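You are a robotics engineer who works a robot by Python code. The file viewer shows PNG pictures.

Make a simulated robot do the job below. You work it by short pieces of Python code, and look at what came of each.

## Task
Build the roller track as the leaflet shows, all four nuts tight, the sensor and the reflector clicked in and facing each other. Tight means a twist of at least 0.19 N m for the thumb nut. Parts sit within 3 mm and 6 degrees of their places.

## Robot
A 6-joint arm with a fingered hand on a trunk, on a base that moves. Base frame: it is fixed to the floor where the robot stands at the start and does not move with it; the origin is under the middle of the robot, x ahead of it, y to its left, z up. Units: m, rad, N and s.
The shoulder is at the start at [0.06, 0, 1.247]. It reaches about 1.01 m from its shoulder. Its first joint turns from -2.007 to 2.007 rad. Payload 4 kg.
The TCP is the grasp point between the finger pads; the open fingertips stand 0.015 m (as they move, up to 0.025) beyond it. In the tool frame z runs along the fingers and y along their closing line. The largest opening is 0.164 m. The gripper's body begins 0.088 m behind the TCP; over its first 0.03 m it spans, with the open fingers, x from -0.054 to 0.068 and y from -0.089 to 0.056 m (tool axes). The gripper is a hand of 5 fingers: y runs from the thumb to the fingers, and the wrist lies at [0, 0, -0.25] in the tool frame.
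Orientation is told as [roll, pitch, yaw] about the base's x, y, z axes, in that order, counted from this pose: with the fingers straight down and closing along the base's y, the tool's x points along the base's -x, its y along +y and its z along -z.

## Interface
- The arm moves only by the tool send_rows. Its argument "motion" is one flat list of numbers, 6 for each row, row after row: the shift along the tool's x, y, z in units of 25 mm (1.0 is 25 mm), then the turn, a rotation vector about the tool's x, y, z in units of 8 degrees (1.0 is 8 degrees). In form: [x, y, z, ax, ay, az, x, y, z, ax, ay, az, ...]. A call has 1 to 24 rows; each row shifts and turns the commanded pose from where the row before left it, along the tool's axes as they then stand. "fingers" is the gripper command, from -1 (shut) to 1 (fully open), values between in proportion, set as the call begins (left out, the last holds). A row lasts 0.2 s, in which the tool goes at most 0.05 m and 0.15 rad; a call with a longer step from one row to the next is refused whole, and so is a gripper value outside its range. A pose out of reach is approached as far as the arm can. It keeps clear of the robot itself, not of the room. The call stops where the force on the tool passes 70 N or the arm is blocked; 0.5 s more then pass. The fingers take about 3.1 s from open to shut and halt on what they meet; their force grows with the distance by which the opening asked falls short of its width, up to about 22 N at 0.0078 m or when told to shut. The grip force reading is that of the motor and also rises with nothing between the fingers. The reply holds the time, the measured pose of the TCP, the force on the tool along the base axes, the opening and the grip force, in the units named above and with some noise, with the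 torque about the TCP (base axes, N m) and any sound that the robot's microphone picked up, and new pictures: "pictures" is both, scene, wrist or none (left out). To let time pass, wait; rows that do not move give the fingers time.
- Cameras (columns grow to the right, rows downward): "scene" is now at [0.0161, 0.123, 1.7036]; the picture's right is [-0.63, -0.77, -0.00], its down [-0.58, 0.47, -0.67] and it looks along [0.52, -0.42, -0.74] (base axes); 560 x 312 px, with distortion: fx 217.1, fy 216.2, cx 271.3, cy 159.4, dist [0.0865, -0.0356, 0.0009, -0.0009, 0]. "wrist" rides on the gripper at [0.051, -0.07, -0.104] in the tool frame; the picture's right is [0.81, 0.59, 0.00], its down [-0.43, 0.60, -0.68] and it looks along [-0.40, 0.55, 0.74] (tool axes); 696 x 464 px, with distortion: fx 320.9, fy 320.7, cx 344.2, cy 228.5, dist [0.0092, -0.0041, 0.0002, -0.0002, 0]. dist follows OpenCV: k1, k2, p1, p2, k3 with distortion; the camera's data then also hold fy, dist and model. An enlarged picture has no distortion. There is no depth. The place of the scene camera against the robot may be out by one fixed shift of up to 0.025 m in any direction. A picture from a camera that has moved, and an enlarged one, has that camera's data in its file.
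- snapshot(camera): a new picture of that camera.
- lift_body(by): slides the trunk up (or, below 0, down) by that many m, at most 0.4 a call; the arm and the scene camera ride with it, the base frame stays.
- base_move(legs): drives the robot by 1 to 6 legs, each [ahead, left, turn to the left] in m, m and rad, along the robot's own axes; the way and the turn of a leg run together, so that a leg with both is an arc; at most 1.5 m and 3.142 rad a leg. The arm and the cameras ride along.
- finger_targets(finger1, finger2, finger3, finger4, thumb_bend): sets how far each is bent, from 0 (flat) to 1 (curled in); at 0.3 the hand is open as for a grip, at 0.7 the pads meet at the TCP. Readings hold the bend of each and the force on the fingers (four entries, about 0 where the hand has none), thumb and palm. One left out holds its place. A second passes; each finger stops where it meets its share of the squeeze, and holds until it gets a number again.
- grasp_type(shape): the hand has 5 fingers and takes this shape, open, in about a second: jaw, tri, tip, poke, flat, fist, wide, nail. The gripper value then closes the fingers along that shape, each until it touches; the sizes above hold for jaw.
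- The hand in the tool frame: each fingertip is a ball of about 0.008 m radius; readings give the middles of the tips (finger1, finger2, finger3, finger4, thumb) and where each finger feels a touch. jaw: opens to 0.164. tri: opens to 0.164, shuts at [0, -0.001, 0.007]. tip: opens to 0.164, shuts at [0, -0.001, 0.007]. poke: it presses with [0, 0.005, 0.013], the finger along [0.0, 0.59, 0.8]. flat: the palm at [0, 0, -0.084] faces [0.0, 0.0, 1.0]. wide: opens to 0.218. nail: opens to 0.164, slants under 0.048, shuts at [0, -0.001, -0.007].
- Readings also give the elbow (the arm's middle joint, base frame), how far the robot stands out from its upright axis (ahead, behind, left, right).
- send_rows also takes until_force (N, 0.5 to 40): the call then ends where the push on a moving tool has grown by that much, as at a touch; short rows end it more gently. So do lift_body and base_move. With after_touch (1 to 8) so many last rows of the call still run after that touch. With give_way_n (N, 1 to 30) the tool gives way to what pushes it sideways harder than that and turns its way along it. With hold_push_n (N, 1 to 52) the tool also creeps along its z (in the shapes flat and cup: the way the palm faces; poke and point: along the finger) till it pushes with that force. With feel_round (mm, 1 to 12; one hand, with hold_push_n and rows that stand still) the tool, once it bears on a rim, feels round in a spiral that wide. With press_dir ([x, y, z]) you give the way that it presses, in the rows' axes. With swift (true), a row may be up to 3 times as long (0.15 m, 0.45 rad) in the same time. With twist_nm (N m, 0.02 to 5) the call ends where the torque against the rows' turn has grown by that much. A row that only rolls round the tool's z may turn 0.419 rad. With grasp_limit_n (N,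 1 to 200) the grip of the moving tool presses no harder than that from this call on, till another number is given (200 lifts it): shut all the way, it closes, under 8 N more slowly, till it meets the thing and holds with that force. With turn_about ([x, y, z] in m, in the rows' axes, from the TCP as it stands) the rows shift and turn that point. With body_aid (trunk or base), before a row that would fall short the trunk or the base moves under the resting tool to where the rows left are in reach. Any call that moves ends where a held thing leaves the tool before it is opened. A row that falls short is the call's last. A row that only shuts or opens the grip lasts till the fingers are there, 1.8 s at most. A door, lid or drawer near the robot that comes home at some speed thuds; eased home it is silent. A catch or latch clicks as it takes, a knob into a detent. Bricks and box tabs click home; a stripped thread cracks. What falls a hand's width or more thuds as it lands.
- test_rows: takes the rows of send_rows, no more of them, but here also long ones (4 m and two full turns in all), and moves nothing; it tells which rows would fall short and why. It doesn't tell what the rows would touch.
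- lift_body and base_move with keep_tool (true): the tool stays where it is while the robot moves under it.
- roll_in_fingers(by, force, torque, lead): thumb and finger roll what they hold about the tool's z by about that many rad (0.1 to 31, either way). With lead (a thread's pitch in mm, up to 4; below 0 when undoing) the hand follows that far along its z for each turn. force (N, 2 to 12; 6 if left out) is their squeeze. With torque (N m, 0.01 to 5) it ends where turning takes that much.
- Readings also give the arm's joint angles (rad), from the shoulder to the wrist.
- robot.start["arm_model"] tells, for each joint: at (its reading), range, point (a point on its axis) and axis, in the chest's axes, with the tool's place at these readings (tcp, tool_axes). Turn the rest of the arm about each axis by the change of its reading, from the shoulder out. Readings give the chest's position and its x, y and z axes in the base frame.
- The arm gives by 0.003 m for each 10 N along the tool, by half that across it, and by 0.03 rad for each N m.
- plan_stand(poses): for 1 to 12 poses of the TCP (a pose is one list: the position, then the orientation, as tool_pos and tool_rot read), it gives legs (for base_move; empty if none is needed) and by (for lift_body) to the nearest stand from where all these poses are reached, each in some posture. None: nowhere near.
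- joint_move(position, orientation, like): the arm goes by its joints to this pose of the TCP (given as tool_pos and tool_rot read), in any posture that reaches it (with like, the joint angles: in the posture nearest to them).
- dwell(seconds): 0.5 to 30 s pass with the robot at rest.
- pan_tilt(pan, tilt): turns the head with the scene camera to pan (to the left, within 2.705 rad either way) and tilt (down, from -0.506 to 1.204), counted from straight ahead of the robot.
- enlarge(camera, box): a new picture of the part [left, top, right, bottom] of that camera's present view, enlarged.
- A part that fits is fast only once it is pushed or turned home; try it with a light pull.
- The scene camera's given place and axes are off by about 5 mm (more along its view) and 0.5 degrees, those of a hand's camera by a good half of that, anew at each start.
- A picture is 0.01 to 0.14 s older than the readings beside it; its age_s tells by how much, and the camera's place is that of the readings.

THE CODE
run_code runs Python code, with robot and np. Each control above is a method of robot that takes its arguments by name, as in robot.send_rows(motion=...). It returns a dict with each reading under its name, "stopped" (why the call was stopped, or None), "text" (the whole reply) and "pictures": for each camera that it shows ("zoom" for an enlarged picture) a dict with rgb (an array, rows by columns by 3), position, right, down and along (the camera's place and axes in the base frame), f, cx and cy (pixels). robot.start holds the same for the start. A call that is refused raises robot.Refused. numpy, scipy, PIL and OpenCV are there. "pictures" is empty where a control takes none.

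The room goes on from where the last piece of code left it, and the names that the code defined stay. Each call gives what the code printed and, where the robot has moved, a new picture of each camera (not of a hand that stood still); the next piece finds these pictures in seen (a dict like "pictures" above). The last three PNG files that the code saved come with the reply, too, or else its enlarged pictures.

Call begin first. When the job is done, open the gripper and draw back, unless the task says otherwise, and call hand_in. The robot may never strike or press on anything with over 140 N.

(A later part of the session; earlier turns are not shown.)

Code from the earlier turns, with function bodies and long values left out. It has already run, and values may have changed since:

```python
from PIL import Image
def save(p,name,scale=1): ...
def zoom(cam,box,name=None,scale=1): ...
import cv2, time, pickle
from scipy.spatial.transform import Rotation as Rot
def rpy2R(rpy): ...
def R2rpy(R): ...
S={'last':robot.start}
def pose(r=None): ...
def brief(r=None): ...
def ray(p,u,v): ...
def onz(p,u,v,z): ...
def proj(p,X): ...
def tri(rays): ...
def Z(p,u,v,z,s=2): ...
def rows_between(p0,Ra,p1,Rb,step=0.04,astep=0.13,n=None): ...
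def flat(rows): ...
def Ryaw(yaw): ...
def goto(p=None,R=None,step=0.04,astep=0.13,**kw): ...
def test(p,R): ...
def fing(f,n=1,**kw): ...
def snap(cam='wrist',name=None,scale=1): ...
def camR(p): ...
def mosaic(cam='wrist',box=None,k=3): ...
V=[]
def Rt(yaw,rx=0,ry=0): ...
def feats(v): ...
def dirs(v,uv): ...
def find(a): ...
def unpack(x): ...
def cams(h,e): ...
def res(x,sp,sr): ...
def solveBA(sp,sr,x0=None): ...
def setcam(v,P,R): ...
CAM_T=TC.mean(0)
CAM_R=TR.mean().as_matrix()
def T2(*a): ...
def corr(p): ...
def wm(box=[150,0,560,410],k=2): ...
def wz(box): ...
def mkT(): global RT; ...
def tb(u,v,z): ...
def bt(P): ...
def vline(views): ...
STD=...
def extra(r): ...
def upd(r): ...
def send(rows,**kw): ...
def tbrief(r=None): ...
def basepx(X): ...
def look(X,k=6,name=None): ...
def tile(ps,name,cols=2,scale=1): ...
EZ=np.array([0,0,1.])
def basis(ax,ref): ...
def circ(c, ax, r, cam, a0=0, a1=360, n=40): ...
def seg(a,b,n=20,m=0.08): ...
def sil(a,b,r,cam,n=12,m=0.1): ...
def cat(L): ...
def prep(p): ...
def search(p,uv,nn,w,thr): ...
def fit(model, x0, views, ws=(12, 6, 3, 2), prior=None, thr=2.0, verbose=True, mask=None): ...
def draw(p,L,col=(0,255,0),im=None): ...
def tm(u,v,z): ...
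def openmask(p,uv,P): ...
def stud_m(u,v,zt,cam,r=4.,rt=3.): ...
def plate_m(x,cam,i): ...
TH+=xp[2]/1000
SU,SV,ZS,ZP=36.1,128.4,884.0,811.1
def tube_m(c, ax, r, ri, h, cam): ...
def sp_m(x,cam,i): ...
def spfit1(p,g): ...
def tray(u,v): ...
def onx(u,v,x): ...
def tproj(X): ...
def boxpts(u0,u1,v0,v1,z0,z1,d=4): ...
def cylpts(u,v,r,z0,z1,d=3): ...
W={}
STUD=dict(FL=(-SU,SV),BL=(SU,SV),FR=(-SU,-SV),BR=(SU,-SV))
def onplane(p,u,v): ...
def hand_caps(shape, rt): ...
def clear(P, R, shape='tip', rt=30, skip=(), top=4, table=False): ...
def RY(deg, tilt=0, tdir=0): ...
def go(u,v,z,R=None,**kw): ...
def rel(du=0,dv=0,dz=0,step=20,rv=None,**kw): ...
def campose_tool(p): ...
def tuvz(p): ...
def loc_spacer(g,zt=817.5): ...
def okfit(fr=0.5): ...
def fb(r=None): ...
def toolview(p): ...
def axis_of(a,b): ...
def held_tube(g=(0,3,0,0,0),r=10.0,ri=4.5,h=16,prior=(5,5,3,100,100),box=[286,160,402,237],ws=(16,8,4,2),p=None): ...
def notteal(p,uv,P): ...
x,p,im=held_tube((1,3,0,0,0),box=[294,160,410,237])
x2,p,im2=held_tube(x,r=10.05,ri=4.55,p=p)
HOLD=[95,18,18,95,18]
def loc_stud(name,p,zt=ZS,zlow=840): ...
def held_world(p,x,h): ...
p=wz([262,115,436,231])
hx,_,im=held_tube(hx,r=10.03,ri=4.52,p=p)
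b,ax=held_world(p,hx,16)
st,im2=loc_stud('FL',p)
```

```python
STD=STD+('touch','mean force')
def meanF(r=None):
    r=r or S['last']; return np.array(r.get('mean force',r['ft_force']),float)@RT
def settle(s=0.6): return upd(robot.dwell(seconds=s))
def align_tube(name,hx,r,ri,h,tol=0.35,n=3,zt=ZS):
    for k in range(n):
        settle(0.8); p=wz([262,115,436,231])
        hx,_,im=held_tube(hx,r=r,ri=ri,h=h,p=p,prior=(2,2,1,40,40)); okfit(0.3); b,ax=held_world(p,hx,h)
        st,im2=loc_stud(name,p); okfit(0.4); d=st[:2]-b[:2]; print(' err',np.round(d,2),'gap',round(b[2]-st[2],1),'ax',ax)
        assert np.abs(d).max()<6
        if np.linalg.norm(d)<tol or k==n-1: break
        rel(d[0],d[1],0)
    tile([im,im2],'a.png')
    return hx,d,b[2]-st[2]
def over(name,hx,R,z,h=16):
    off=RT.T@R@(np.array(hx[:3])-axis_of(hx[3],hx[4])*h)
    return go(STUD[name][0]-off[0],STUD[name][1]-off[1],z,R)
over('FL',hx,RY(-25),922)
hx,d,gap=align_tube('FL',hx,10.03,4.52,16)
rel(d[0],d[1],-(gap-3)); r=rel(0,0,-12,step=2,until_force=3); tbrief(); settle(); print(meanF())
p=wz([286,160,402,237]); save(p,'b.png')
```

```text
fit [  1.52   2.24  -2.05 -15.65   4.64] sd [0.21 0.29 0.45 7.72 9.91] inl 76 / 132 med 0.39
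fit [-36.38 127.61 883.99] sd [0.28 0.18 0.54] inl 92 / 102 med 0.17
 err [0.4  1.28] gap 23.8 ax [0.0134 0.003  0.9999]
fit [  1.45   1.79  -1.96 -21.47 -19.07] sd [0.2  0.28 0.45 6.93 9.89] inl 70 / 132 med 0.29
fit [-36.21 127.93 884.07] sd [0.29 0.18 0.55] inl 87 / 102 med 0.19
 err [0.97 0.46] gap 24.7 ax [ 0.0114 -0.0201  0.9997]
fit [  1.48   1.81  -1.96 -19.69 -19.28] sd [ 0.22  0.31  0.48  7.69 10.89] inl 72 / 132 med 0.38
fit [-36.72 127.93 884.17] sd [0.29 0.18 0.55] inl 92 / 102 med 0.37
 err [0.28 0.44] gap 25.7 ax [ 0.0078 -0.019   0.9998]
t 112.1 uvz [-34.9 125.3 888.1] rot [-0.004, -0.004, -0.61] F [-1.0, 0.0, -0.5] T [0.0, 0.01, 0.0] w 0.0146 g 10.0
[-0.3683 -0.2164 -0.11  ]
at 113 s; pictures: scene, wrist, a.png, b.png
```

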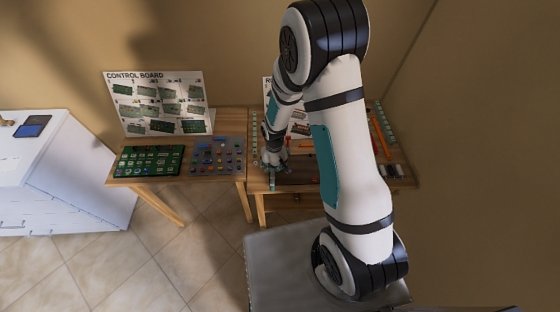

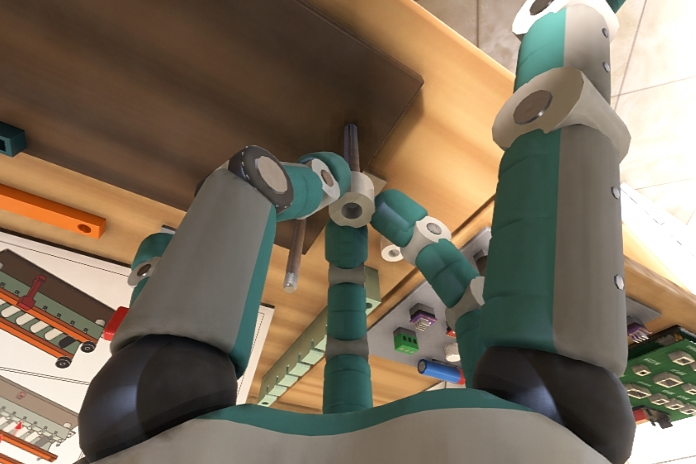

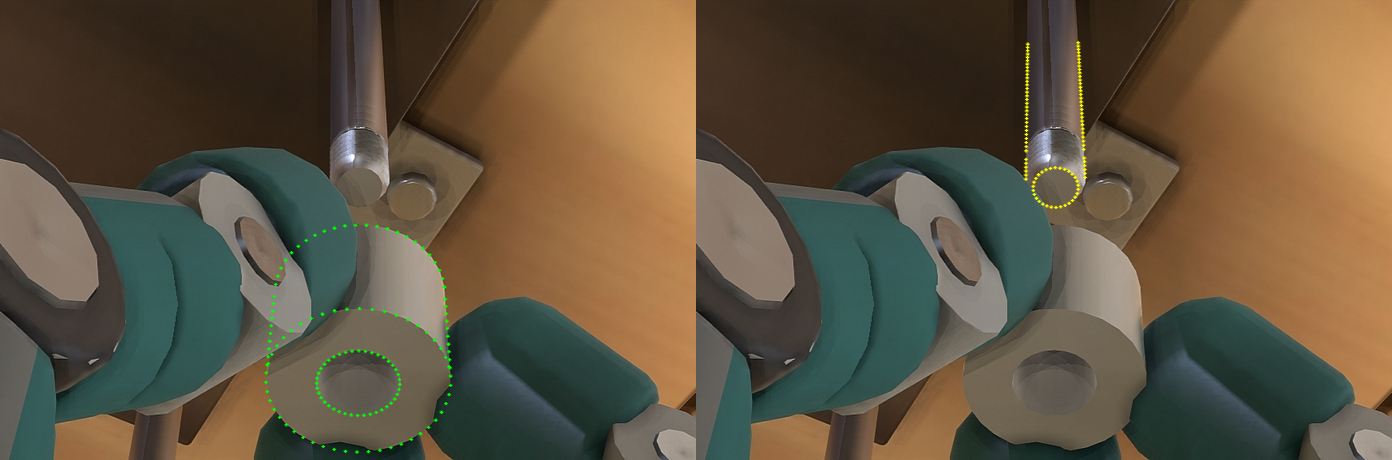

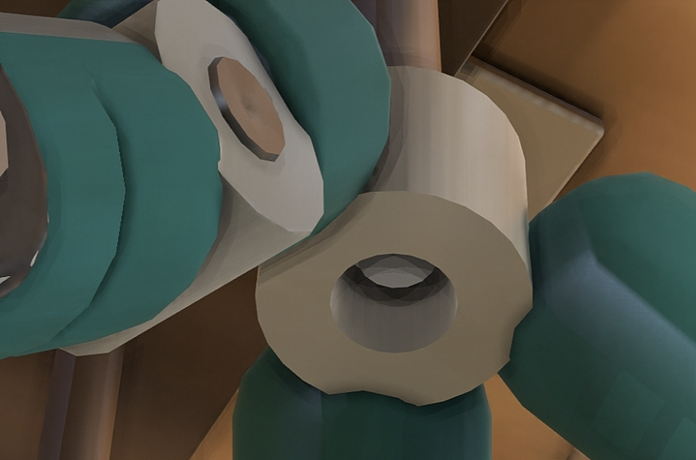

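```python
def zz(): return bt(S['last']['tool_pos'])[2]*1000
r=rel(0,0,827-zz(),step=5,until_force=4); tbrief(); settle(); print(meanF()); fb()
p=wz([257,140,431,256]); save(p,'a.png')
assert zz()<831
fing(-0.5); fb(); rel(0,0,85,step=12); tbrief()
p=look(tm(-SU,SV,830),3,'b.png')
```

```text
>> stopped in row 13: the force on the tool changed by as much as was asked; the commanded pose now lies on the row's line, as far along as the tool got
STOPPED: stopped in row 13: the force on the tool changed by as much as was asked; the commanded pose now lies on the row's line, as far along as the tool got
t 116.2 uvz [-35.1 125.2 827.4] rot [0.002, -0.005, -0.609] F [-2.4, -0.2, 0.9] T [-0.01, 0.04, 0.0] w 0.0155 g 10.0
[-2.5476 -0.7586  0.88  ]
w 0.0155 g 10.2 ff [0.0, 5.5, 4.6, 0.1, 9.3, 0.0] tips [[94.1, -30.6, 3.2], [9.6, 13.6, 5.9], [-10.2, 12.7, 5.9], [-89.1, -28.9, 5.5], [-0.1, -11.7, 6.4]]
w 0.0408 g 0.1 ff [0.0, 0.0, 0.0, 0.1, 0.0, 0.1] tips [[110.5, -36.4, -9.6], [16.7, 22.8, 7.2], [-17.1, 22.9, 5.8], [-112.2, -35.6, -10.1], [0.1, -29.7, 6.9]]
t 120.6 uvz [-34.3 125.1 910.8] rot [0.002, -0.006, -0.611] F [-0.2, 1.4, 0.3] T [0.01, -0.02, -0.02] w 0.0408 g 0.1
at 121 s; pictures: scene, wrist, a.png, b.png
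```

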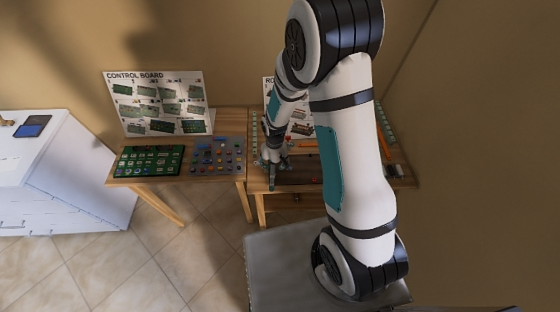

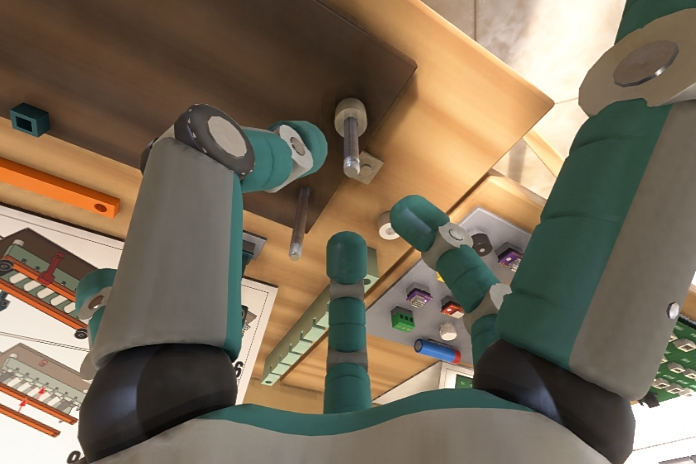

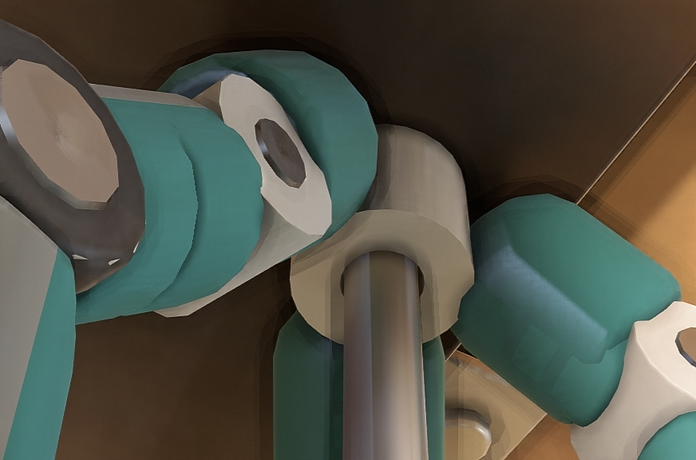

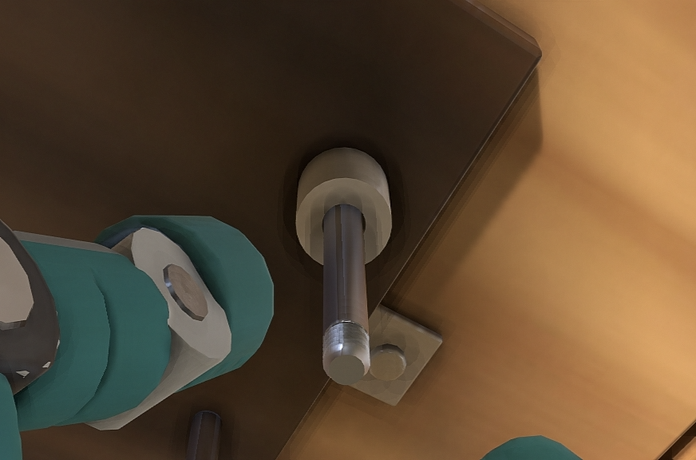

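```python
W['othertable']=np.vstack([boxpts(-45,150,258,480,802,808,8),boxpts(-35,140,272,480,802,832,8)])
def scan(P,shape='tip',rts=(28,HOLD),skip=(),ys=range(30,-271,-15),tilt=0,tdir=0,top=2,table=False):
    for y in ys:
        c=sorted(sum([clear(np.array(P,float),RY(y,tilt,tdir),shape,rt,skip=skip,top=top,table=table) for rt in rts],[]))[:top]
        print(y,c)
scan([36.5,209.5,818.5],skip=('sp2',))
print(); scan([SU,SV,828],skip=('studBL','plate','sp2'),rts=(27,HOLD))
```

```text
30 [(-8.6, 'studFL', 'f1.1'), (-7.5, 'railL', 'f4.1')]
15 [(-9.6, 'railL', 'f4.1'), (-8.0, 'railL', 'f4.2')]
0 [(4.7, 'studBL', 'f5.0'), (8.9, 'railL', 'f3.1')]
-15 [(-0.6, 'railL', 'f3.1'), (0.4, 'railL', 'f3.1')]
-30 [(-9.6, 'railL', 'f3.1'), (-4.9, 'railL', 'f3.1')]
-45 [(-9.7, 'railL', 'f3.1'), (-7.4, 'plate', 'f4.2')]
-60 [(-9.6, 'railL', 'f3.1'), (-7.6, 'othertable', 'f1.2')]
-75 [(-10.9, 'studBL', 'f4.0'), (-10.9, 'studBL', 'f4.0')]
-90 [(-8.1, 'othertable', 'f1.1'), (-7.4, 'plate', 'f4.2')]
-105 [(-9.1, 'railL', 'f2.1'), (-7.1, 'othertable', 'f1.2')]
-120 [(-9.7, 'railL', 'f2.1'), (-8.1, 'othertable', 'f1.1')]
-135 [(-9.9, 'railL', 'f2.1'), (-8.3, 'othertable', 'f1.1')]
-150 [(-5.9, 'othertable', 'f1.1'), (-5.7, 'othertable', 'f1.2')]
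-165 [(-7.9, 'othertable', 'f1.2'), (-3.7, 'othertable', 'f1.2')]
-180 [(2.1, 'railL', 'f1.1'), (6.1, 'railL', 'f1.1')]
-195 [(-8.8, 'railL', 'f1.1'), (-6.7, 'railL', 'f1.2')]
-210 [(-6.8, 'othertable', 'f4.1'), (-4.2, 'othertable', 'f4.2')]
-225 [(-7.7, 'othertable', 'f4.1'), (-5.4, 'othertable', 'f4.2')]
-240 [(-7.9, 'othertable', 'f4.1'), (-7.1, 'othertable', 'f4.2')]
-255 [(-9.7, 'railL', 'f5.1'), (-6.5, 'othertable', 'f4.1')]
-270 [(-9.6, 'railL', 'f5.1'), (-7.7, 'othertable', 'f4.1')]

30 [(9.7, 'sensor', 'f4.0'), (9.7, 'sensor', 'f4.0')]
15 [(-10.7, 'sensor', 'f4.0'), (-10.0, 'sensor', 'f4.0')]
0 [(-10.5, 'sensor', 'f4.1'), (-10.0, 'sensor', 'f4.1')]
-15 [(-11.5, 'studFL', 'f1.0'), (-9.8, 'studFL', 'f1.0')]
-30 [(-2.4, 'reflector', 'f4.2'), (-0.8, 'studFL', 'f1.0')]
-45 [(13.0, 'sensor', 'f3.0'), (16.6, 'sensor', 'f3.0')]
-60 [(7.8, 'sensor', 'f3.0'), (12.6, 'sensor', 'f3.0')]
-75 [(5.2, 'studFL', 'f5.0'), (7.9, 'studFL', 'f5.0')]
-90 [(-3.6, 'studFL', 'f5.0'), (1.3, 'studFL', 'f5.0')]
-105 [(5.2, 'studFL', 'f5.0'), (7.9, 'studFL', 'f5.0')]
-120 [(7.0, 'railL', 'f1.1'), (9.9, 'railL', 'f1.2')]
-135 [(-6.7, 'railL', 'f1.2'), (-3.9, 'railL', 'f1.2')]
-150 [(-7.2, 'railL', 'f1.2'), (-5.5, 'railL', 'f1.2')]
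-165 [(-11.5, 'studFL', 'f4.0'), (-9.8, 'studFL', 'f4.0')]
-180 [(6.7, 'studFL', 'f4.0'), (7.4, 'studFL', 'f4.0')]
-195 [(-2.5, 'sensor', 'f1.0'), (-2.4, 'sensor', 'f1.0')]
-210 [(-10.3, 'sensor', 'f1.0'), (-9.8, 'sensor', 'f1.1')]
-225 [(-6.7, 'sensor', 'f1.1'), (-3.2, 'sensor', 'f1.0')]
-240 [(-7.6, 'reflector', 'f1.2'), (-1.6, 'studFL', 'f3.0')]
-255 [(11.0, 'studFL', 'f3.0'), (12.7, 'studFL', 'f3.0')]
-270 [(-2.0, 'railL', 'f4.2'), (1.7, 'railL', 'f4.2')]
at 121 s; pictures: none, as the robot has not moved
```

```python
go(-20,150,935,RY(-20)); go(20,205,925,RY(-50)); settle(); 
q=wm([230,90,460,330],3)
RL=dict(L=280,w=18,h=34)
def frame(u,v,z,yaw,pitch=0,roll=0):
    R=RT@Rot.from_euler('ZYX',[yaw/1000,pitch/1000,roll/1000]).as_matrix(); return tm(u,v,z),R
def boxedges(c,R,hx,hy,z0,z1,cam,n=(30,6,8),bottom=True):
    # local x = length; returns the visible edges of a box (mm)
    f=lambda x,y,z: c+R@np.array([x,y,z])/1000
    l=R.T@(cam-c)*1000; vis={('x',1):l[0]>hx,('x',-1):l[0]<-hx,('y',1):l[1]>hy,('y',-1):l[1]<-hy,('z',1):l[2]>z1,('z',-1):l[2]<z0}
    L=[]; zs={1:z1,-1:z0}
    for sz in((1,-1) if bottom else (1,)):
        for s in(1,-1):
            if vis[('z',sz)] or vis[('y',s)]: L.append(seg(f(-hx,s*hy,zs[sz]),f(hx,s*hy,zs[sz]),n[0],0.02))
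            if vis[('z',sz)] or vis[('x',s)]: L.append(seg(f(s*hx,-hy,zs[sz]),f(s*hx,hy,zs[sz]),n[1],0.2))
    for sx in(1,-1):
        for sy in(1,-1):
            if vis[('x',sx)] or vis[('y',sy)]: L.append(seg(f(sx*hx,sy*hy,z0),f(sx*hx,sy*hy,z1),n[2],0.15))
    return L
def bar_m(c,R,cam,L,w,h,hole=128.4,rh=4.6,n=(40,6,8),bottom=True):
    # c = centre of the top face
    return boxedges(c,R,L/2,w/2,-h,0,cam,n,bottom)+[circ(c+R@np.array([s*hole/1000,0,0]),R[:,2],rh/1000,cam,n=20) for s in(1,-1)]
save(q,'a.png')
def rl(x,cam,i):
    c,R=frame(*x[:4]); return bar_m(c,R,cam,x[4],x[5],x[6],rh=x[7])
xr=fit(rl,[213,218,837.5,35,280,18,34,4.6],[q,V[0],V[10]],ws=(16,10,5,3),prior=[10,10,1,30,5,2,2,1],mask=lambda p,uv,P: notteal(p,uv,P)&openmask(p,uv,P))
Image.fromarray(draw(q,rl(xr,q['position'],0))).save('b.png')
```

```text
fit [212.03 213.18 837.98   4.42 275.39  16.17  35.19   4.61] sd [0.25 0.25 0.25 1.89 0.57 0.2  0.37 0.13] inl 280 / 606 med 0.39
at 123 s; pictures: scene, wrist, a.png, b.png
```

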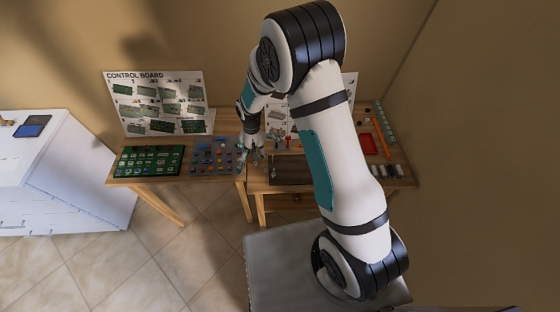

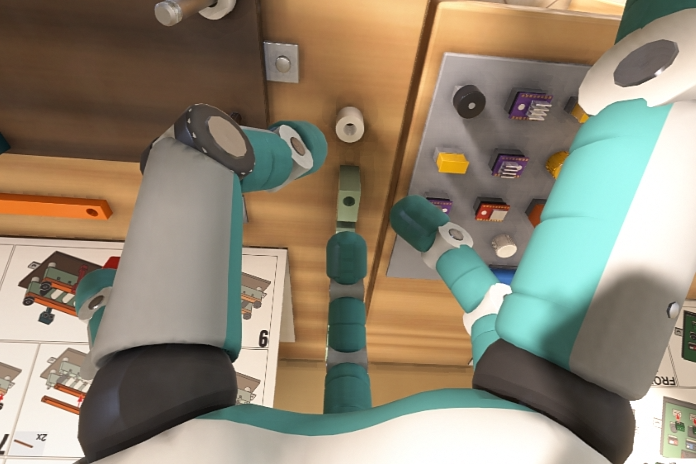

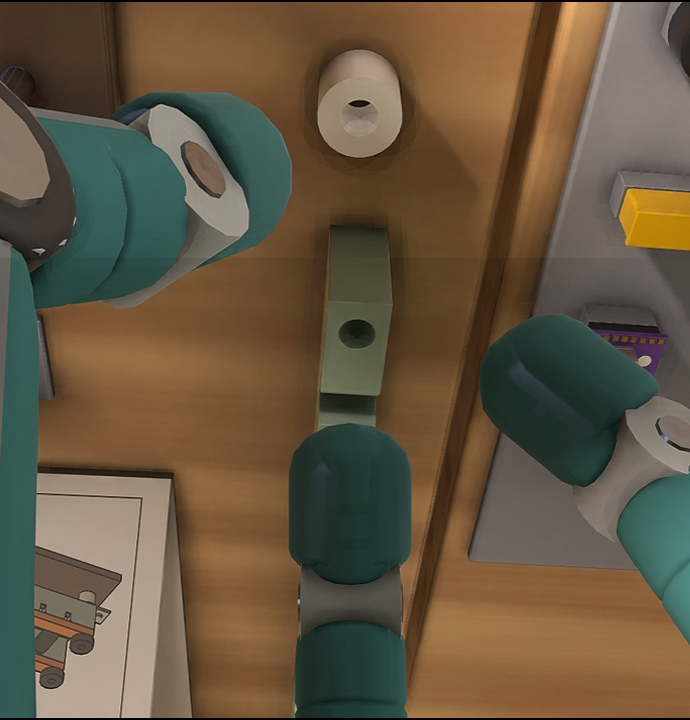

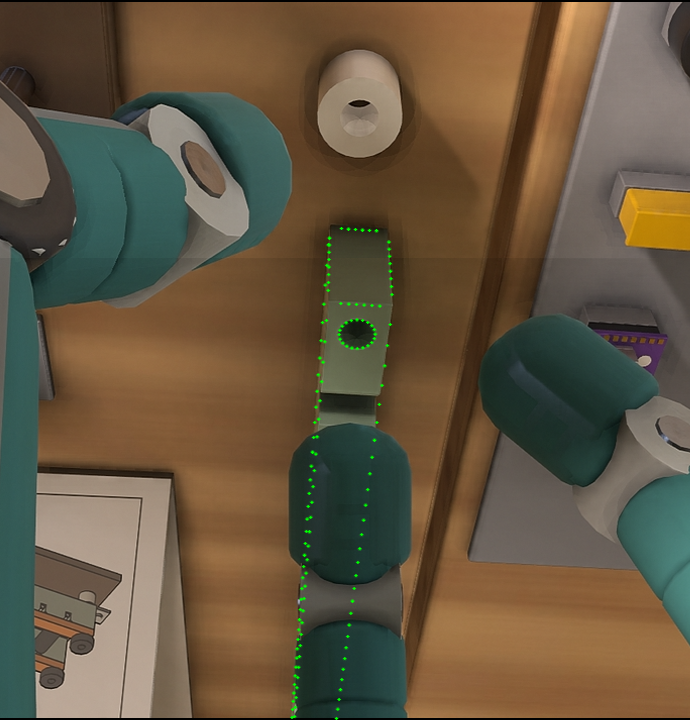

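```python
W['railL']=boxpts(74,350,205,221.3,803,838,3)
def loc_spacer(g,zt=819.1):
    p=look(tm(g[0],g[1],zt-6),4)
    m=lambda x,cam,i: tube_m(tm(x[0],x[1],x[2]),EZ,0.01003,0.00452,0.016,cam)
    s=fit(m,[g[0],g[1],zt],[p],ws=(24,12,6,3),prior=(20,20,0.6),mask=notteal)
    return s,p,draw(p,m(s,p['position'],0))
scan([36.5,209.5,820],skip=('sp2',),rts=(25,HOLD),ys=[-6,-3,0,3,6],top=3)
scan([SU,SV,829],skip=('studBL','plate','sp2'),rts=(26,HOLD),ys=[-40,-44,-48,-52,-56])
go(36.5,209.5,925,RY(0)); r=fing(-0.53); fb()
go(36.5,209.5,862,RY(0),step=0.015); settle()
s,p,im=loc_spacer([36.5,209.5]); d=s[:2]-tuvz(p)[:2]; print(d,tuvz(p)); Image.fromarray(im).save('a.png')
```

```text
-6 [(7.6, 'studBL', 'f5.0'), (9.0, 'railL', 'f3.1'), (9.3, 'railL', 'f3.1')]
-3 [(6.7, 'studBL', 'f5.0'), (10.4, 'studBL', 'f5.0'), (10.7, 'railL', 'f3.1')]
0 [(6.4, 'studBL', 'f5.0'), (10.2, 'studBL', 'f5.0'), (12.4, 'railL', 'f3.1')]
3 [(6.8, 'studBL', 'f5.0'), (9.3, 'railL', 'f4.1'), (10.5, 'studBL', 'f5.0')]
6 [(4.5, 'railL', 'f4.1'), (7.7, 'railL', 'f4.1'), (7.8, 'studBL', 'f5.0')]
-40 [(11.7, 'studFL', 'f1.0'), (12.6, 'studFL', 'f1.0')]
-44 [(14.0, 'sensor', 'f3.0'), (16.6, 'studFL', 'f1.0')]
-48 [(11.2, 'sensor', 'f3.0'), (14.9, 'sensor', 'f3.0')]
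-52 [(9.2, 'sensor', 'f3.0'), (13.3, 'sensor', 'f3.0')]
-56 [(8.1, 'sensor', 'f3.0'), (12.5, 'sensor', 'f3.0')]
w 0.0384 g 0.1 ff [0.0, 0.1, 0.1, 0.0, 0.0, 0.0] tips [[111.9, -36.4, -11.2], [16.1, 21.3, 7.0], [-15.5, 21.9, 7.0], [-113.6, -35.6, -11.5], [0.3, -27.7, 6.8]]
fit [ 34.61 208.15 819.44] sd [0.13 0.18 0.41] inl 86 / 96 med 0.27
[-2.3741 -2.6155] [ 36.9841 210.768  863.1517]
at 127 s; pictures: scene, wrist, a.png
```

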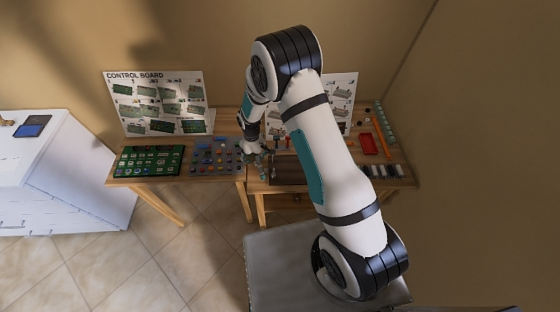

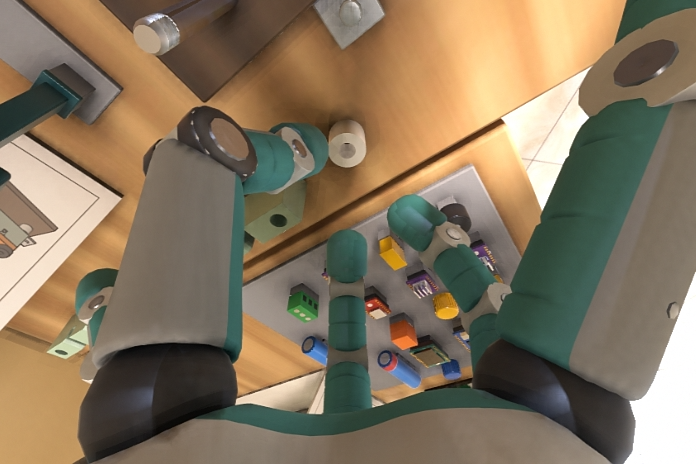

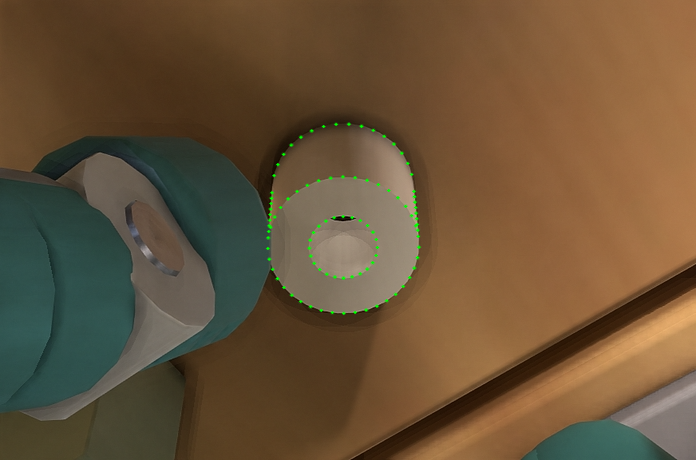

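```python
def zavg(p): return 0.5*(tuvz(p)[2]+zz())
def pick_down(d,p,zg,lim=10,lift=40):
    rel(d[0],d[1],0); r=rel(0,0,zg-zavg(p),step=8,until_force=4); tbrief()
    assert not r['stopped']
    r=fing(-1,grasp_limit_n=lim); r=send([[0]*6]*2); fb()
    rel(0,0,lift,step=8); tbrief(); fb()
pick_down(d,p,819)
del W['sp2']
rel(0,0,925-zz()); settle()
hx,p,im=held_tube((1,2,-1,0,0),r=10.03,ri=4.52); Image.fromarray(im).save('a.png')
```

```text
t 129.9 uvz [ 34.3 207.6 817.7] rot [-0.002, -0.002, -0.17] F [-0.2, 0.5, 0.6] T [0.02, 0.01, 0.01] w 0.0386 g 0.1
w 0.0143 g 10.1 ff [0.1, 5.9, 5.8, 0.0, 9.4, 0.1] tips [[92.5, -29.9, 4.0], [8.8, 12.6, 7.2], [-10.0, 12.9, 5.4], [-91.1, -29.1, 3.7], [0.4, -12.7, 5.8]]
t 133.9 uvz [ 34.  207.1 857.3] rot [-0.002, -0.002, -0.17] F [-0.6, 0.2, 0.0] T [-0.03, -0.01, 0.02] w 0.0143 g 10.1
w 0.0143 g 10.1 ff [0.1, 6.0, 5.8, 0.1, 9.4, 0.1] tips [[90.6, -30.4, 5.0], [8.8, 12.6, 7.2], [-10.0, 12.9, 5.4], [-89.1, -28.9, 5.5], [0.4, -12.7, 5.8]]
fit [ 0.45  1.09 -1.9   7.28  5.48] sd [0.19 0.27 0.41 6.33 9.76] inl 56 / 132 med 0.38
at 136 s; pictures: scene, wrist, a.png
```

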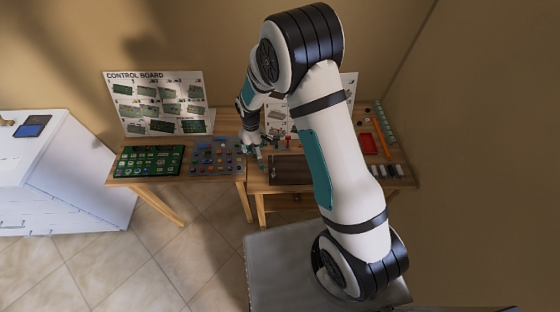

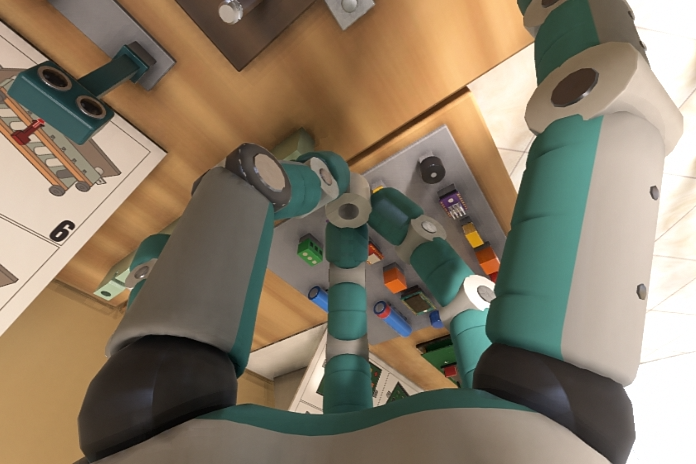

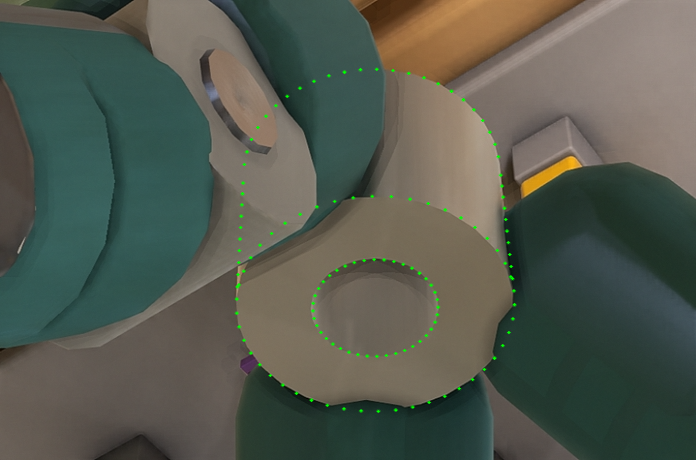

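```python
rel(0,0,12); over('BL',hx,RY(-44),937); over('BL',hx,RY(-44),922)
hx,d,gap=align_tube('BL',hx,10.03,4.52,16)
def thread_on(d,gap,depth=12):
    rel(d[0],d[1],-(gap-3)); r=rel(0,0,-depth,step=2,until_force=3); tbrief(); settle(); print(meanF())
    return r
r=thread_on(d,gap)
p=wz([286,160,402,237]); save(p,'b.png')
```

```text
fit [ 0.28  1.08 -1.82 -2.48  1.18] sd [0.19 0.26 0.41 6.67 9.55] inl 76 / 132 med 0.3
fit [ 36.26 127.92 884.12] sd [0.33 0.08 0.56] inl 80 / 102 med 0.21
 err [0.67 0.05] gap 25.2 ax [ 0.0049 -0.0023  1.    ]
fit [  0.45   0.91  -1.91  10.2  -18.23] sd [0.18 0.25 0.39 6.18 9.29] inl 82 / 132 med 0.28
fit [ 36.22 128.24 883.99] sd [0.32 0.08 0.55] inl 84 / 102 med 0.14
 err [-0.84 -0.22] gap 24.2 ax [-0.0184 -0.0086  0.9998]
fit [  0.34   0.86  -2.05  10.1  -22.05] sd [ 0.2   0.28  0.44  6.63 10.29] inl 77 / 132 med 0.35
fit [ 36.24 128.25 883.99] sd [0.33 0.08 0.55] inl 82 / 102 med 0.15
 err [-0.9  -0.14] gap 24.3 ax [-0.021  -0.0114  0.9997]
t 144.8 uvz [ 34.  127.2 888.9] rot [-0.001, 0.003, -0.94] F [-1.7, 0.9, 0.0] T [-0.01, 0.04, -0.02] w 0.0149 g 10.7
[-0.026  -0.2583 -0.01  ]
at 145 s; pictures: scene, wrist, a.png, b.png
```

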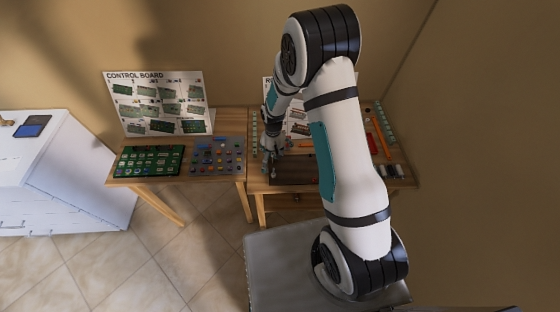

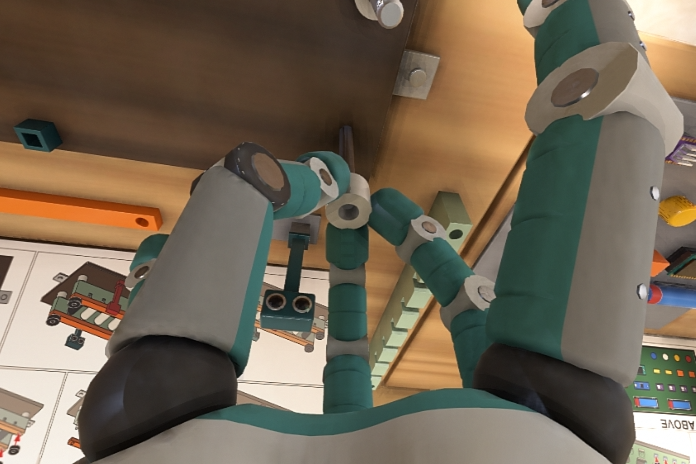

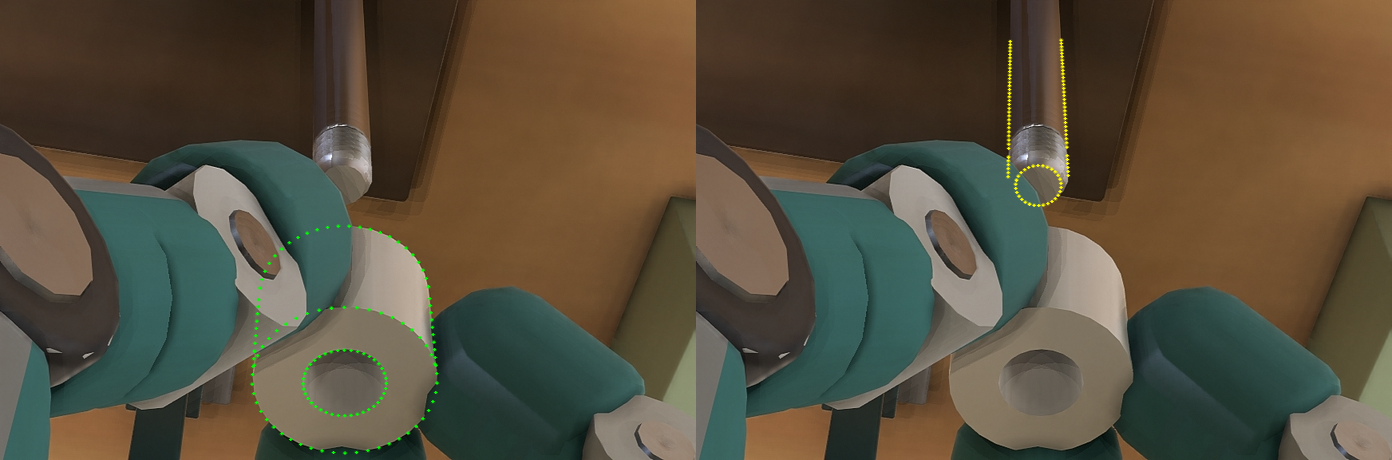

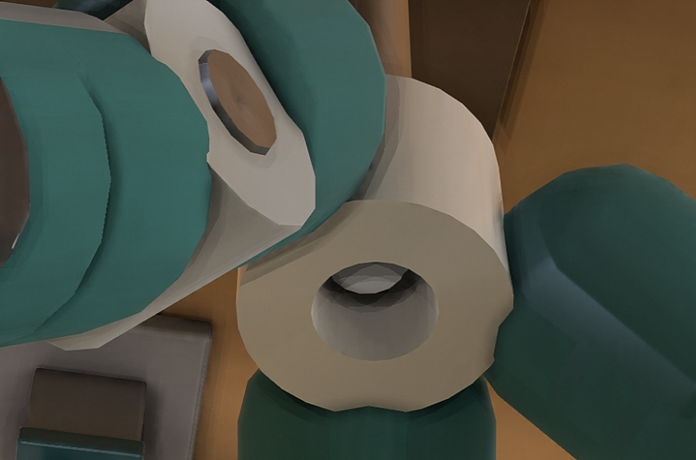

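```python
def cpath(P0,R0_,P1,R1_=None,shape='tip',rts=(26,HOLD),skip=(),n=6,top=3,table=False):
    R1_=R0_ if R1_ is None else R1_; rv=Rot.from_matrix(R0_.T@R1_).as_rotvec(); best={}
    for s in np.linspace(0,1,n):
        P=np.array(P0,float)*(1-s)+np.array(P1,float)*s; R=R0_@Rot.from_rotvec(rv*s).as_matrix()
        for rt in rts:
            for c in clear(P,R,shape,rt,skip,6,table):
                if c[1] not in best or c<best[c[1]]: best[c[1]]=c
    return sorted(best.values())[:top]
def here(): return bt(pose()[0])*1000
print(cpath(here(),pose()[1],[SU,SV,828],skip=('studBL','plate')))
def seat_spacer(name):
    r=rel(0,0,827.5-zz(),step=5,until_force=5); tbrief(); settle(); print(meanF())
    assert zz()<832
    fing(-0.58); fb(); rel(0,0,95,step=12); tbrief()
    p=look(tm(*STUD[name],835),3,'b.png')
seat_spacer('BL')
```

```text
[(13.9, 'sensor', 'f3.0'), (16.5, 'studFL', 'f1.0'), (23.8, 'reflector', 'f4.2')]
t 148.4 uvz [ 33.9 126.6 827.9] rot [-0.001, 0.003, -0.94] F [1.7, 0.6, -0.8] T [-0.03, -0.05, 0.0] w 0.0144 g 10.2
[1.6687 0.443  0.09  ]
w 0.0343 g 0.1 ff [0.0, 0.0, 0.1, 0.1, 0.1, 0.0] tips [[104.6, -34.9, -4.1], [14.5, 20.7, 7.2], [-15.0, 21.2, 6.8], [-112.5, -36.5, -10.2], [-0.5, -25.1, 6.3]]
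t 152.8 uvz [ 34.4 126.5 923.7] rot [-0.001, 0.003, -0.94] F [-0.7, 0.2, 1.0] T [0.07, 0.02, -0.03] w 0.0343 g 0.1
at 153 s; pictures: scene, wrist, b.png
```

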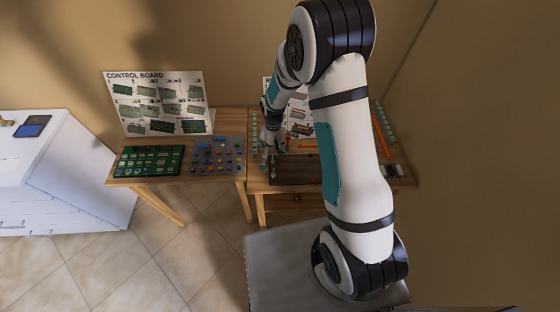

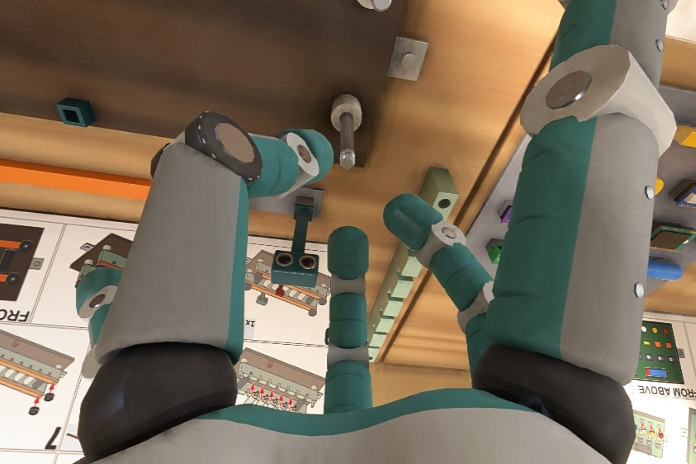

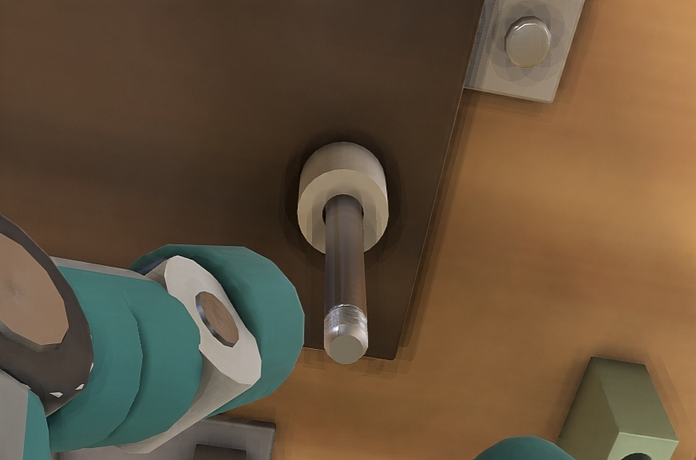

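```python
go(-60,60,990,RY(-44))
def posel(P,R): return [float(a) for a in tm(*P)]+[float(a) for a in R2rpy(R)]
print(bt([0,0,0]))
for P in [(280,-378,819),(354,-401,815),(354,-306,815),(256,-452,830),(212,213,830)]:
    print(P,robot.plan_stand(poses=[posel(P,RY(-60))])['text'])
go(-200,-100,1000,RY(-150),step=0.04); tbrief()
q=wm([0,0,696,464],2); save(q,'a.png')
robot.pan_tilt(pan=-0.2,tilt=1.2)
zoom('scene',[200,110,440,260],'b.png',2)
```

```text
[-0.4923 -0.0234  0.    ]
(280, -378, 819) legs: [[0.15, -0.15, 0.0]]
by: -0.1
(354, -401, 815) legs: [[0.225, -0.15, 0.0]]
by: -0.1
(354, -306, 815) legs: [[0.225, -0.15, 0.0]]
by: 0.0
(256, -452, 830) legs: [[0.15, -0.15, 0.0]]
by: -0.1
(212, 213, 830) legs: [[0.15, 0.0, 0.0]]
by: 0.0
  >> out of reach, approached as far as the arm can: row 9 (row 9: joint 3 at its end (1 is at the shoulder); short by 0.008 m and 0.07 rad)
STOPPED: None
t 156.3 uvz [-138.4  -29.5  995.5] rot [-0.002, -0.005, -1.991] F [0.1, -0.4, -0.2] T [-0.02, -0.05, 0.03] w 0.0343 g 0.1
at 157 s; pictures: scene, wrist, a.png, b.png
```

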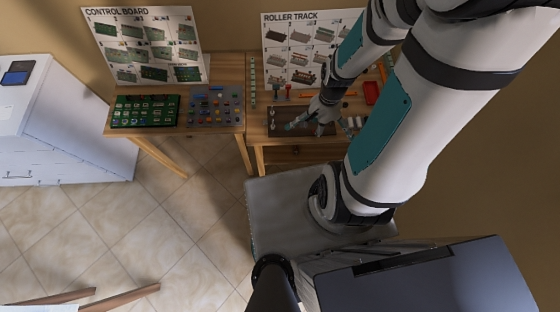

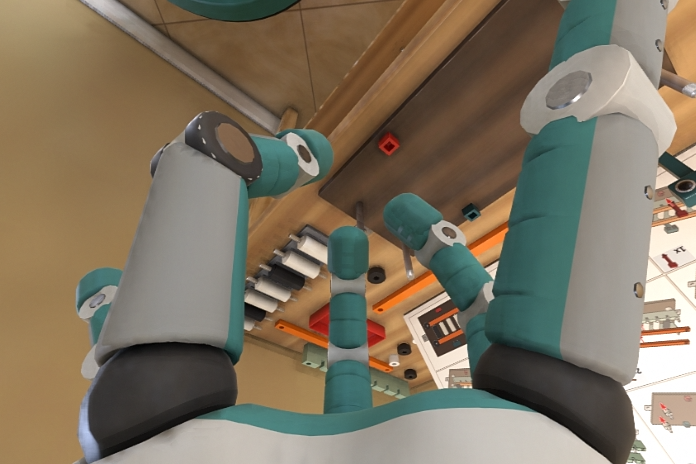

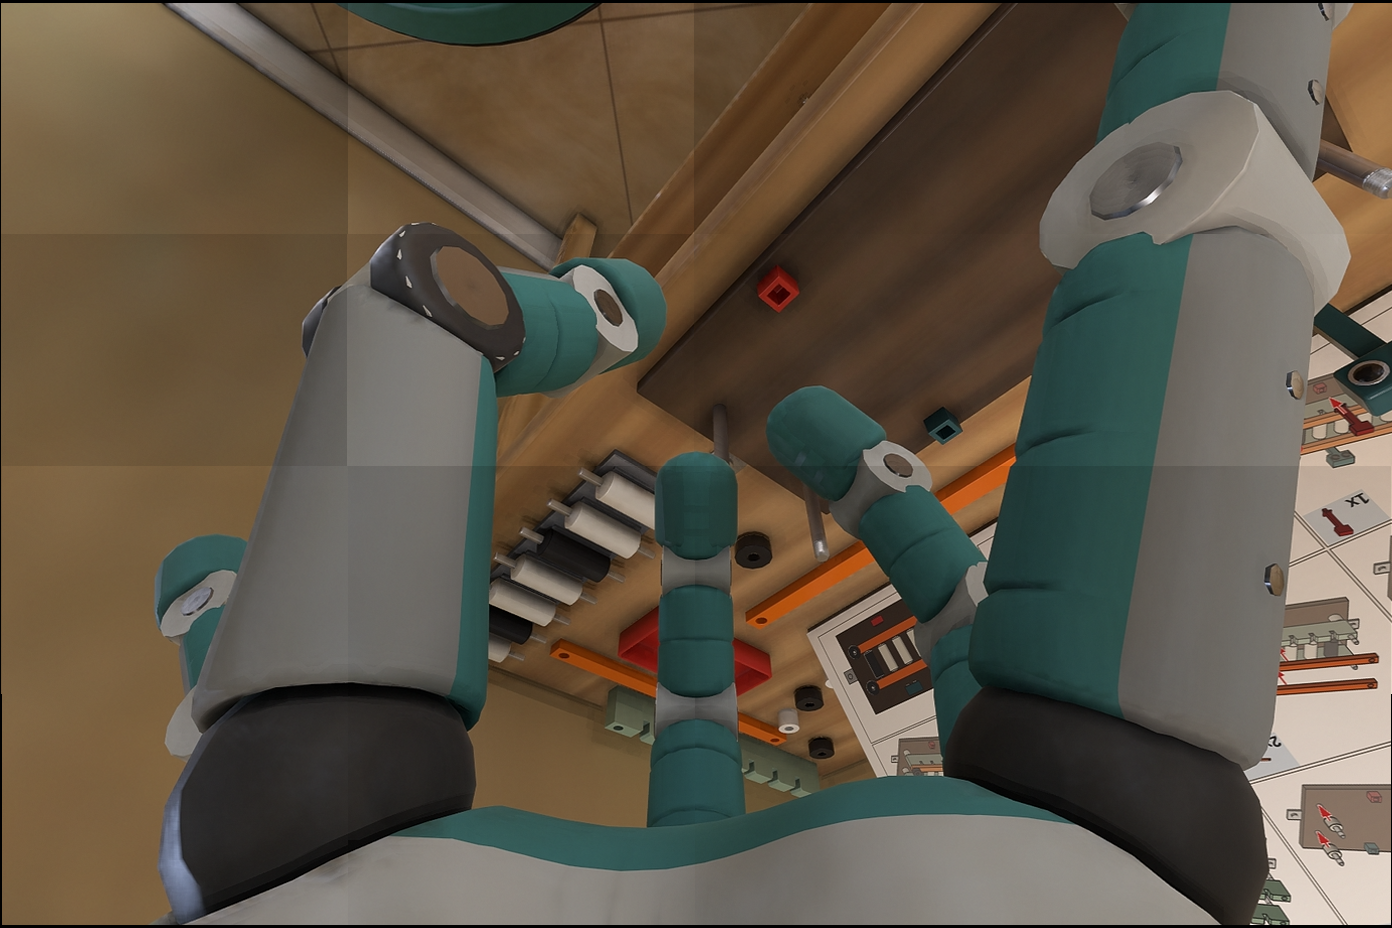

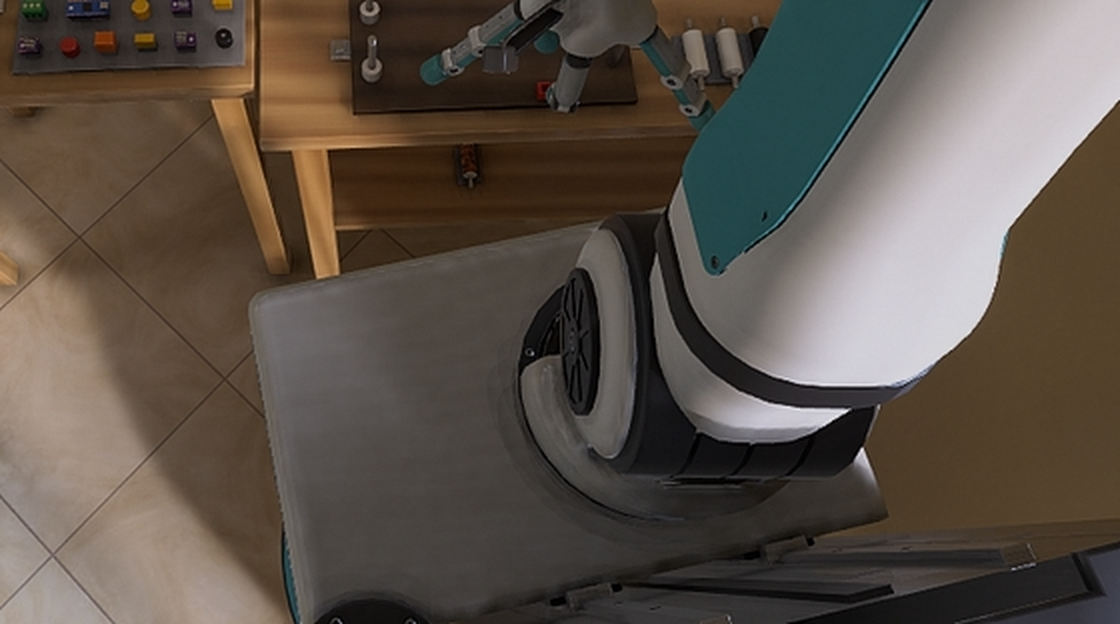

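```python
pz=zoom('scene',[200,110,440,260])
def onu(p,u,v,U):
    o,d=ray(p,u,v); o=bt(o); d=d@RT; return (o+d*(U/1000-o[0])/d[0])*1000
print('table edge',bt(onz(pz,400/2,137/2,0.803))*1000,bt(onz(pz,262/2,140/2,0.803))*1000)
print('shelf edge',onu(pz,340/2,229/2,-100),onu(pz,560/2,222/2,-100),onu(pz,340/2,229/2,-70))
print('leg',onu(pz,295/2,152/2,-95),onu(pz,328/2,152/2,-95),onu(pz,316/2,276/2,-95),onu(pz,340/2,274/2,-95))
print('right leg foot',bt(onz(q,575,213,0))*1000,bt(onz(q,598,224,0))*1000,'skirting',bt(onz(q,250,8,0))*1000,bt(onz(q,560,236,0))*1000)
print('shelf in wrist',onu(q,805,5,-100),onu(q,610,250,-100))
for z in(0.1,0.15,0.2,0.25,0.3):
    print(z,[round(float(np.linalg.norm(onz(V[0],*a,z)[:2])),3) for a in[(1060,71),(900,22),(1200,35)]],[round(float(np.linalg.norm(onz(q,*a,z)[:2])),3) for a in[(470,45),(360,15),(590,10)]], 'deck',onz(pz,255/2,295/2,1.0+z/2),onz(pz,620/2,216/2,1.0+z/2))
```

```text
table edge [-98.903   99.2016 803.    ] [-98.2086 244.5742 803.    ]
shelf edge [-100.      169.4927  526.8348] [-100.     -124.1665  530.8278] [-70.     171.0209 444.1376]
leg [-95.     212.6313 763.8949] [-95.     176.6054 761.6405] [-95.     212.7692 300.1796] [-95.     174.9694 307.2612]
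right leg foot [ -66.7828 -432.9211    0.    ] [ -25.1278 -423.295     0.    ] skirting [-584.9922 -483.3785    0.    ] [ -64.5496 -484.9496    0.    ]
shelf in wrist [-100.       34.1176  616.1686] [-100.     -178.0448  614.0043]
0.1 [0.323, 0.305, 0.337] [0.322, 0.333, 0.311] deck [0.1943 0.2139 1.05  ] [ 0.1999 -0.0564  1.05  ]
0.15 [0.312, 0.304, 0.317] [0.312, 0.316, 0.308] deck [0.1867 0.2123 1.075 ] [ 0.1922 -0.0472  1.075 ]
0.2 [0.302, 0.304, 0.299] [0.303, 0.3, 0.305] deck [0.1792 0.2107 1.1   ] [ 0.1844 -0.038   1.1   ]
0.25 [0.294, 0.305, 0.283] [0.294, 0.285, 0.302] deck [0.1716 0.209  1.125 ] [ 0.1766 -0.0288  1.125 ]
0.3 [0.288, 0.307, 0.268] [0.286, 0.271, 0.3] deck [0.1641 0.2074 1.15  ] [ 0.1688 -0.0196  1.15  ]
at 157 s; pictures: 328_zoom.png
```

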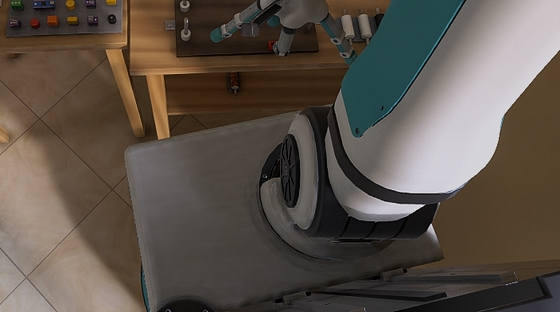

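```python
go(-100,-30,1010,RY(-60)); 
g=tb(-0.345,-0.125,0); print(g)
r=upd(robot.base_move(legs=[[float(g[0]),float(g[1]),0.0],[0,0,float(TH)]])); print(r['text'])
r=upd(robot.lift_body(by=0.1)); tbrief()
robot.pan_tilt(pan=0.0,tilt=1.1)
```

```text
[ 0.1276 -0.1254  0.    ]
time_s: 161.0
tool_pos: [0.4951, -0.2632, 1.0093]
tool_rot: [0.004, 0.001, -1.393]
ft_force: [-0.4, -0.2, 0.0]
wrist_torque: [0.02, 0.04, -0.01]
width: 0.0343
grip_force: 0.1
shape: tip
bend: [0.12, 0.61, 0.62, 0.0, 0.61]
finger forces: [0.0, 0.1, 0.0, 0.1, 0.0, 0.1]
fingertips: [[0.1046, -0.0349, -0.0041], [0.0145, 0.0207, 0.0072], [-0.015, 0.0212, 0.0068], [-0.1132, -0.0368, -0.011], [-0.0005, -0.0251, 0.0063]]
joint angles: [0.225, 0.157, 0.0, 2.454, 0.007, 0.529, -0.583]
elbow: [0.2752, -0.1699, 1.5866]
trunk travel left (down, up): [-0.775, 0.215]
robot x, y, heading: [0.1267, -0.1236, -0.178]
stands out: [0.453, 0.333, 0.308, 0.308]
chest position: [0.1289, -0.1251, 1.2467]
chest axes: [[0.9848, -0.1738, -0.0008], [0.1738, 0.9848, -0.0004], [0.0009, 0.0002, 1.0]]
head pan, tilt: [-0.202, 1.199]
t 162.8 uvz [  40.  -198.2 1108.7] rot [0.002, -0.001, -1.393] F [0.3, 0.4, 0.0] T [-0.01, 0.03, -0.01] w 0.0343 g 0.0
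at 164 s; pictures: scene, wrist
```

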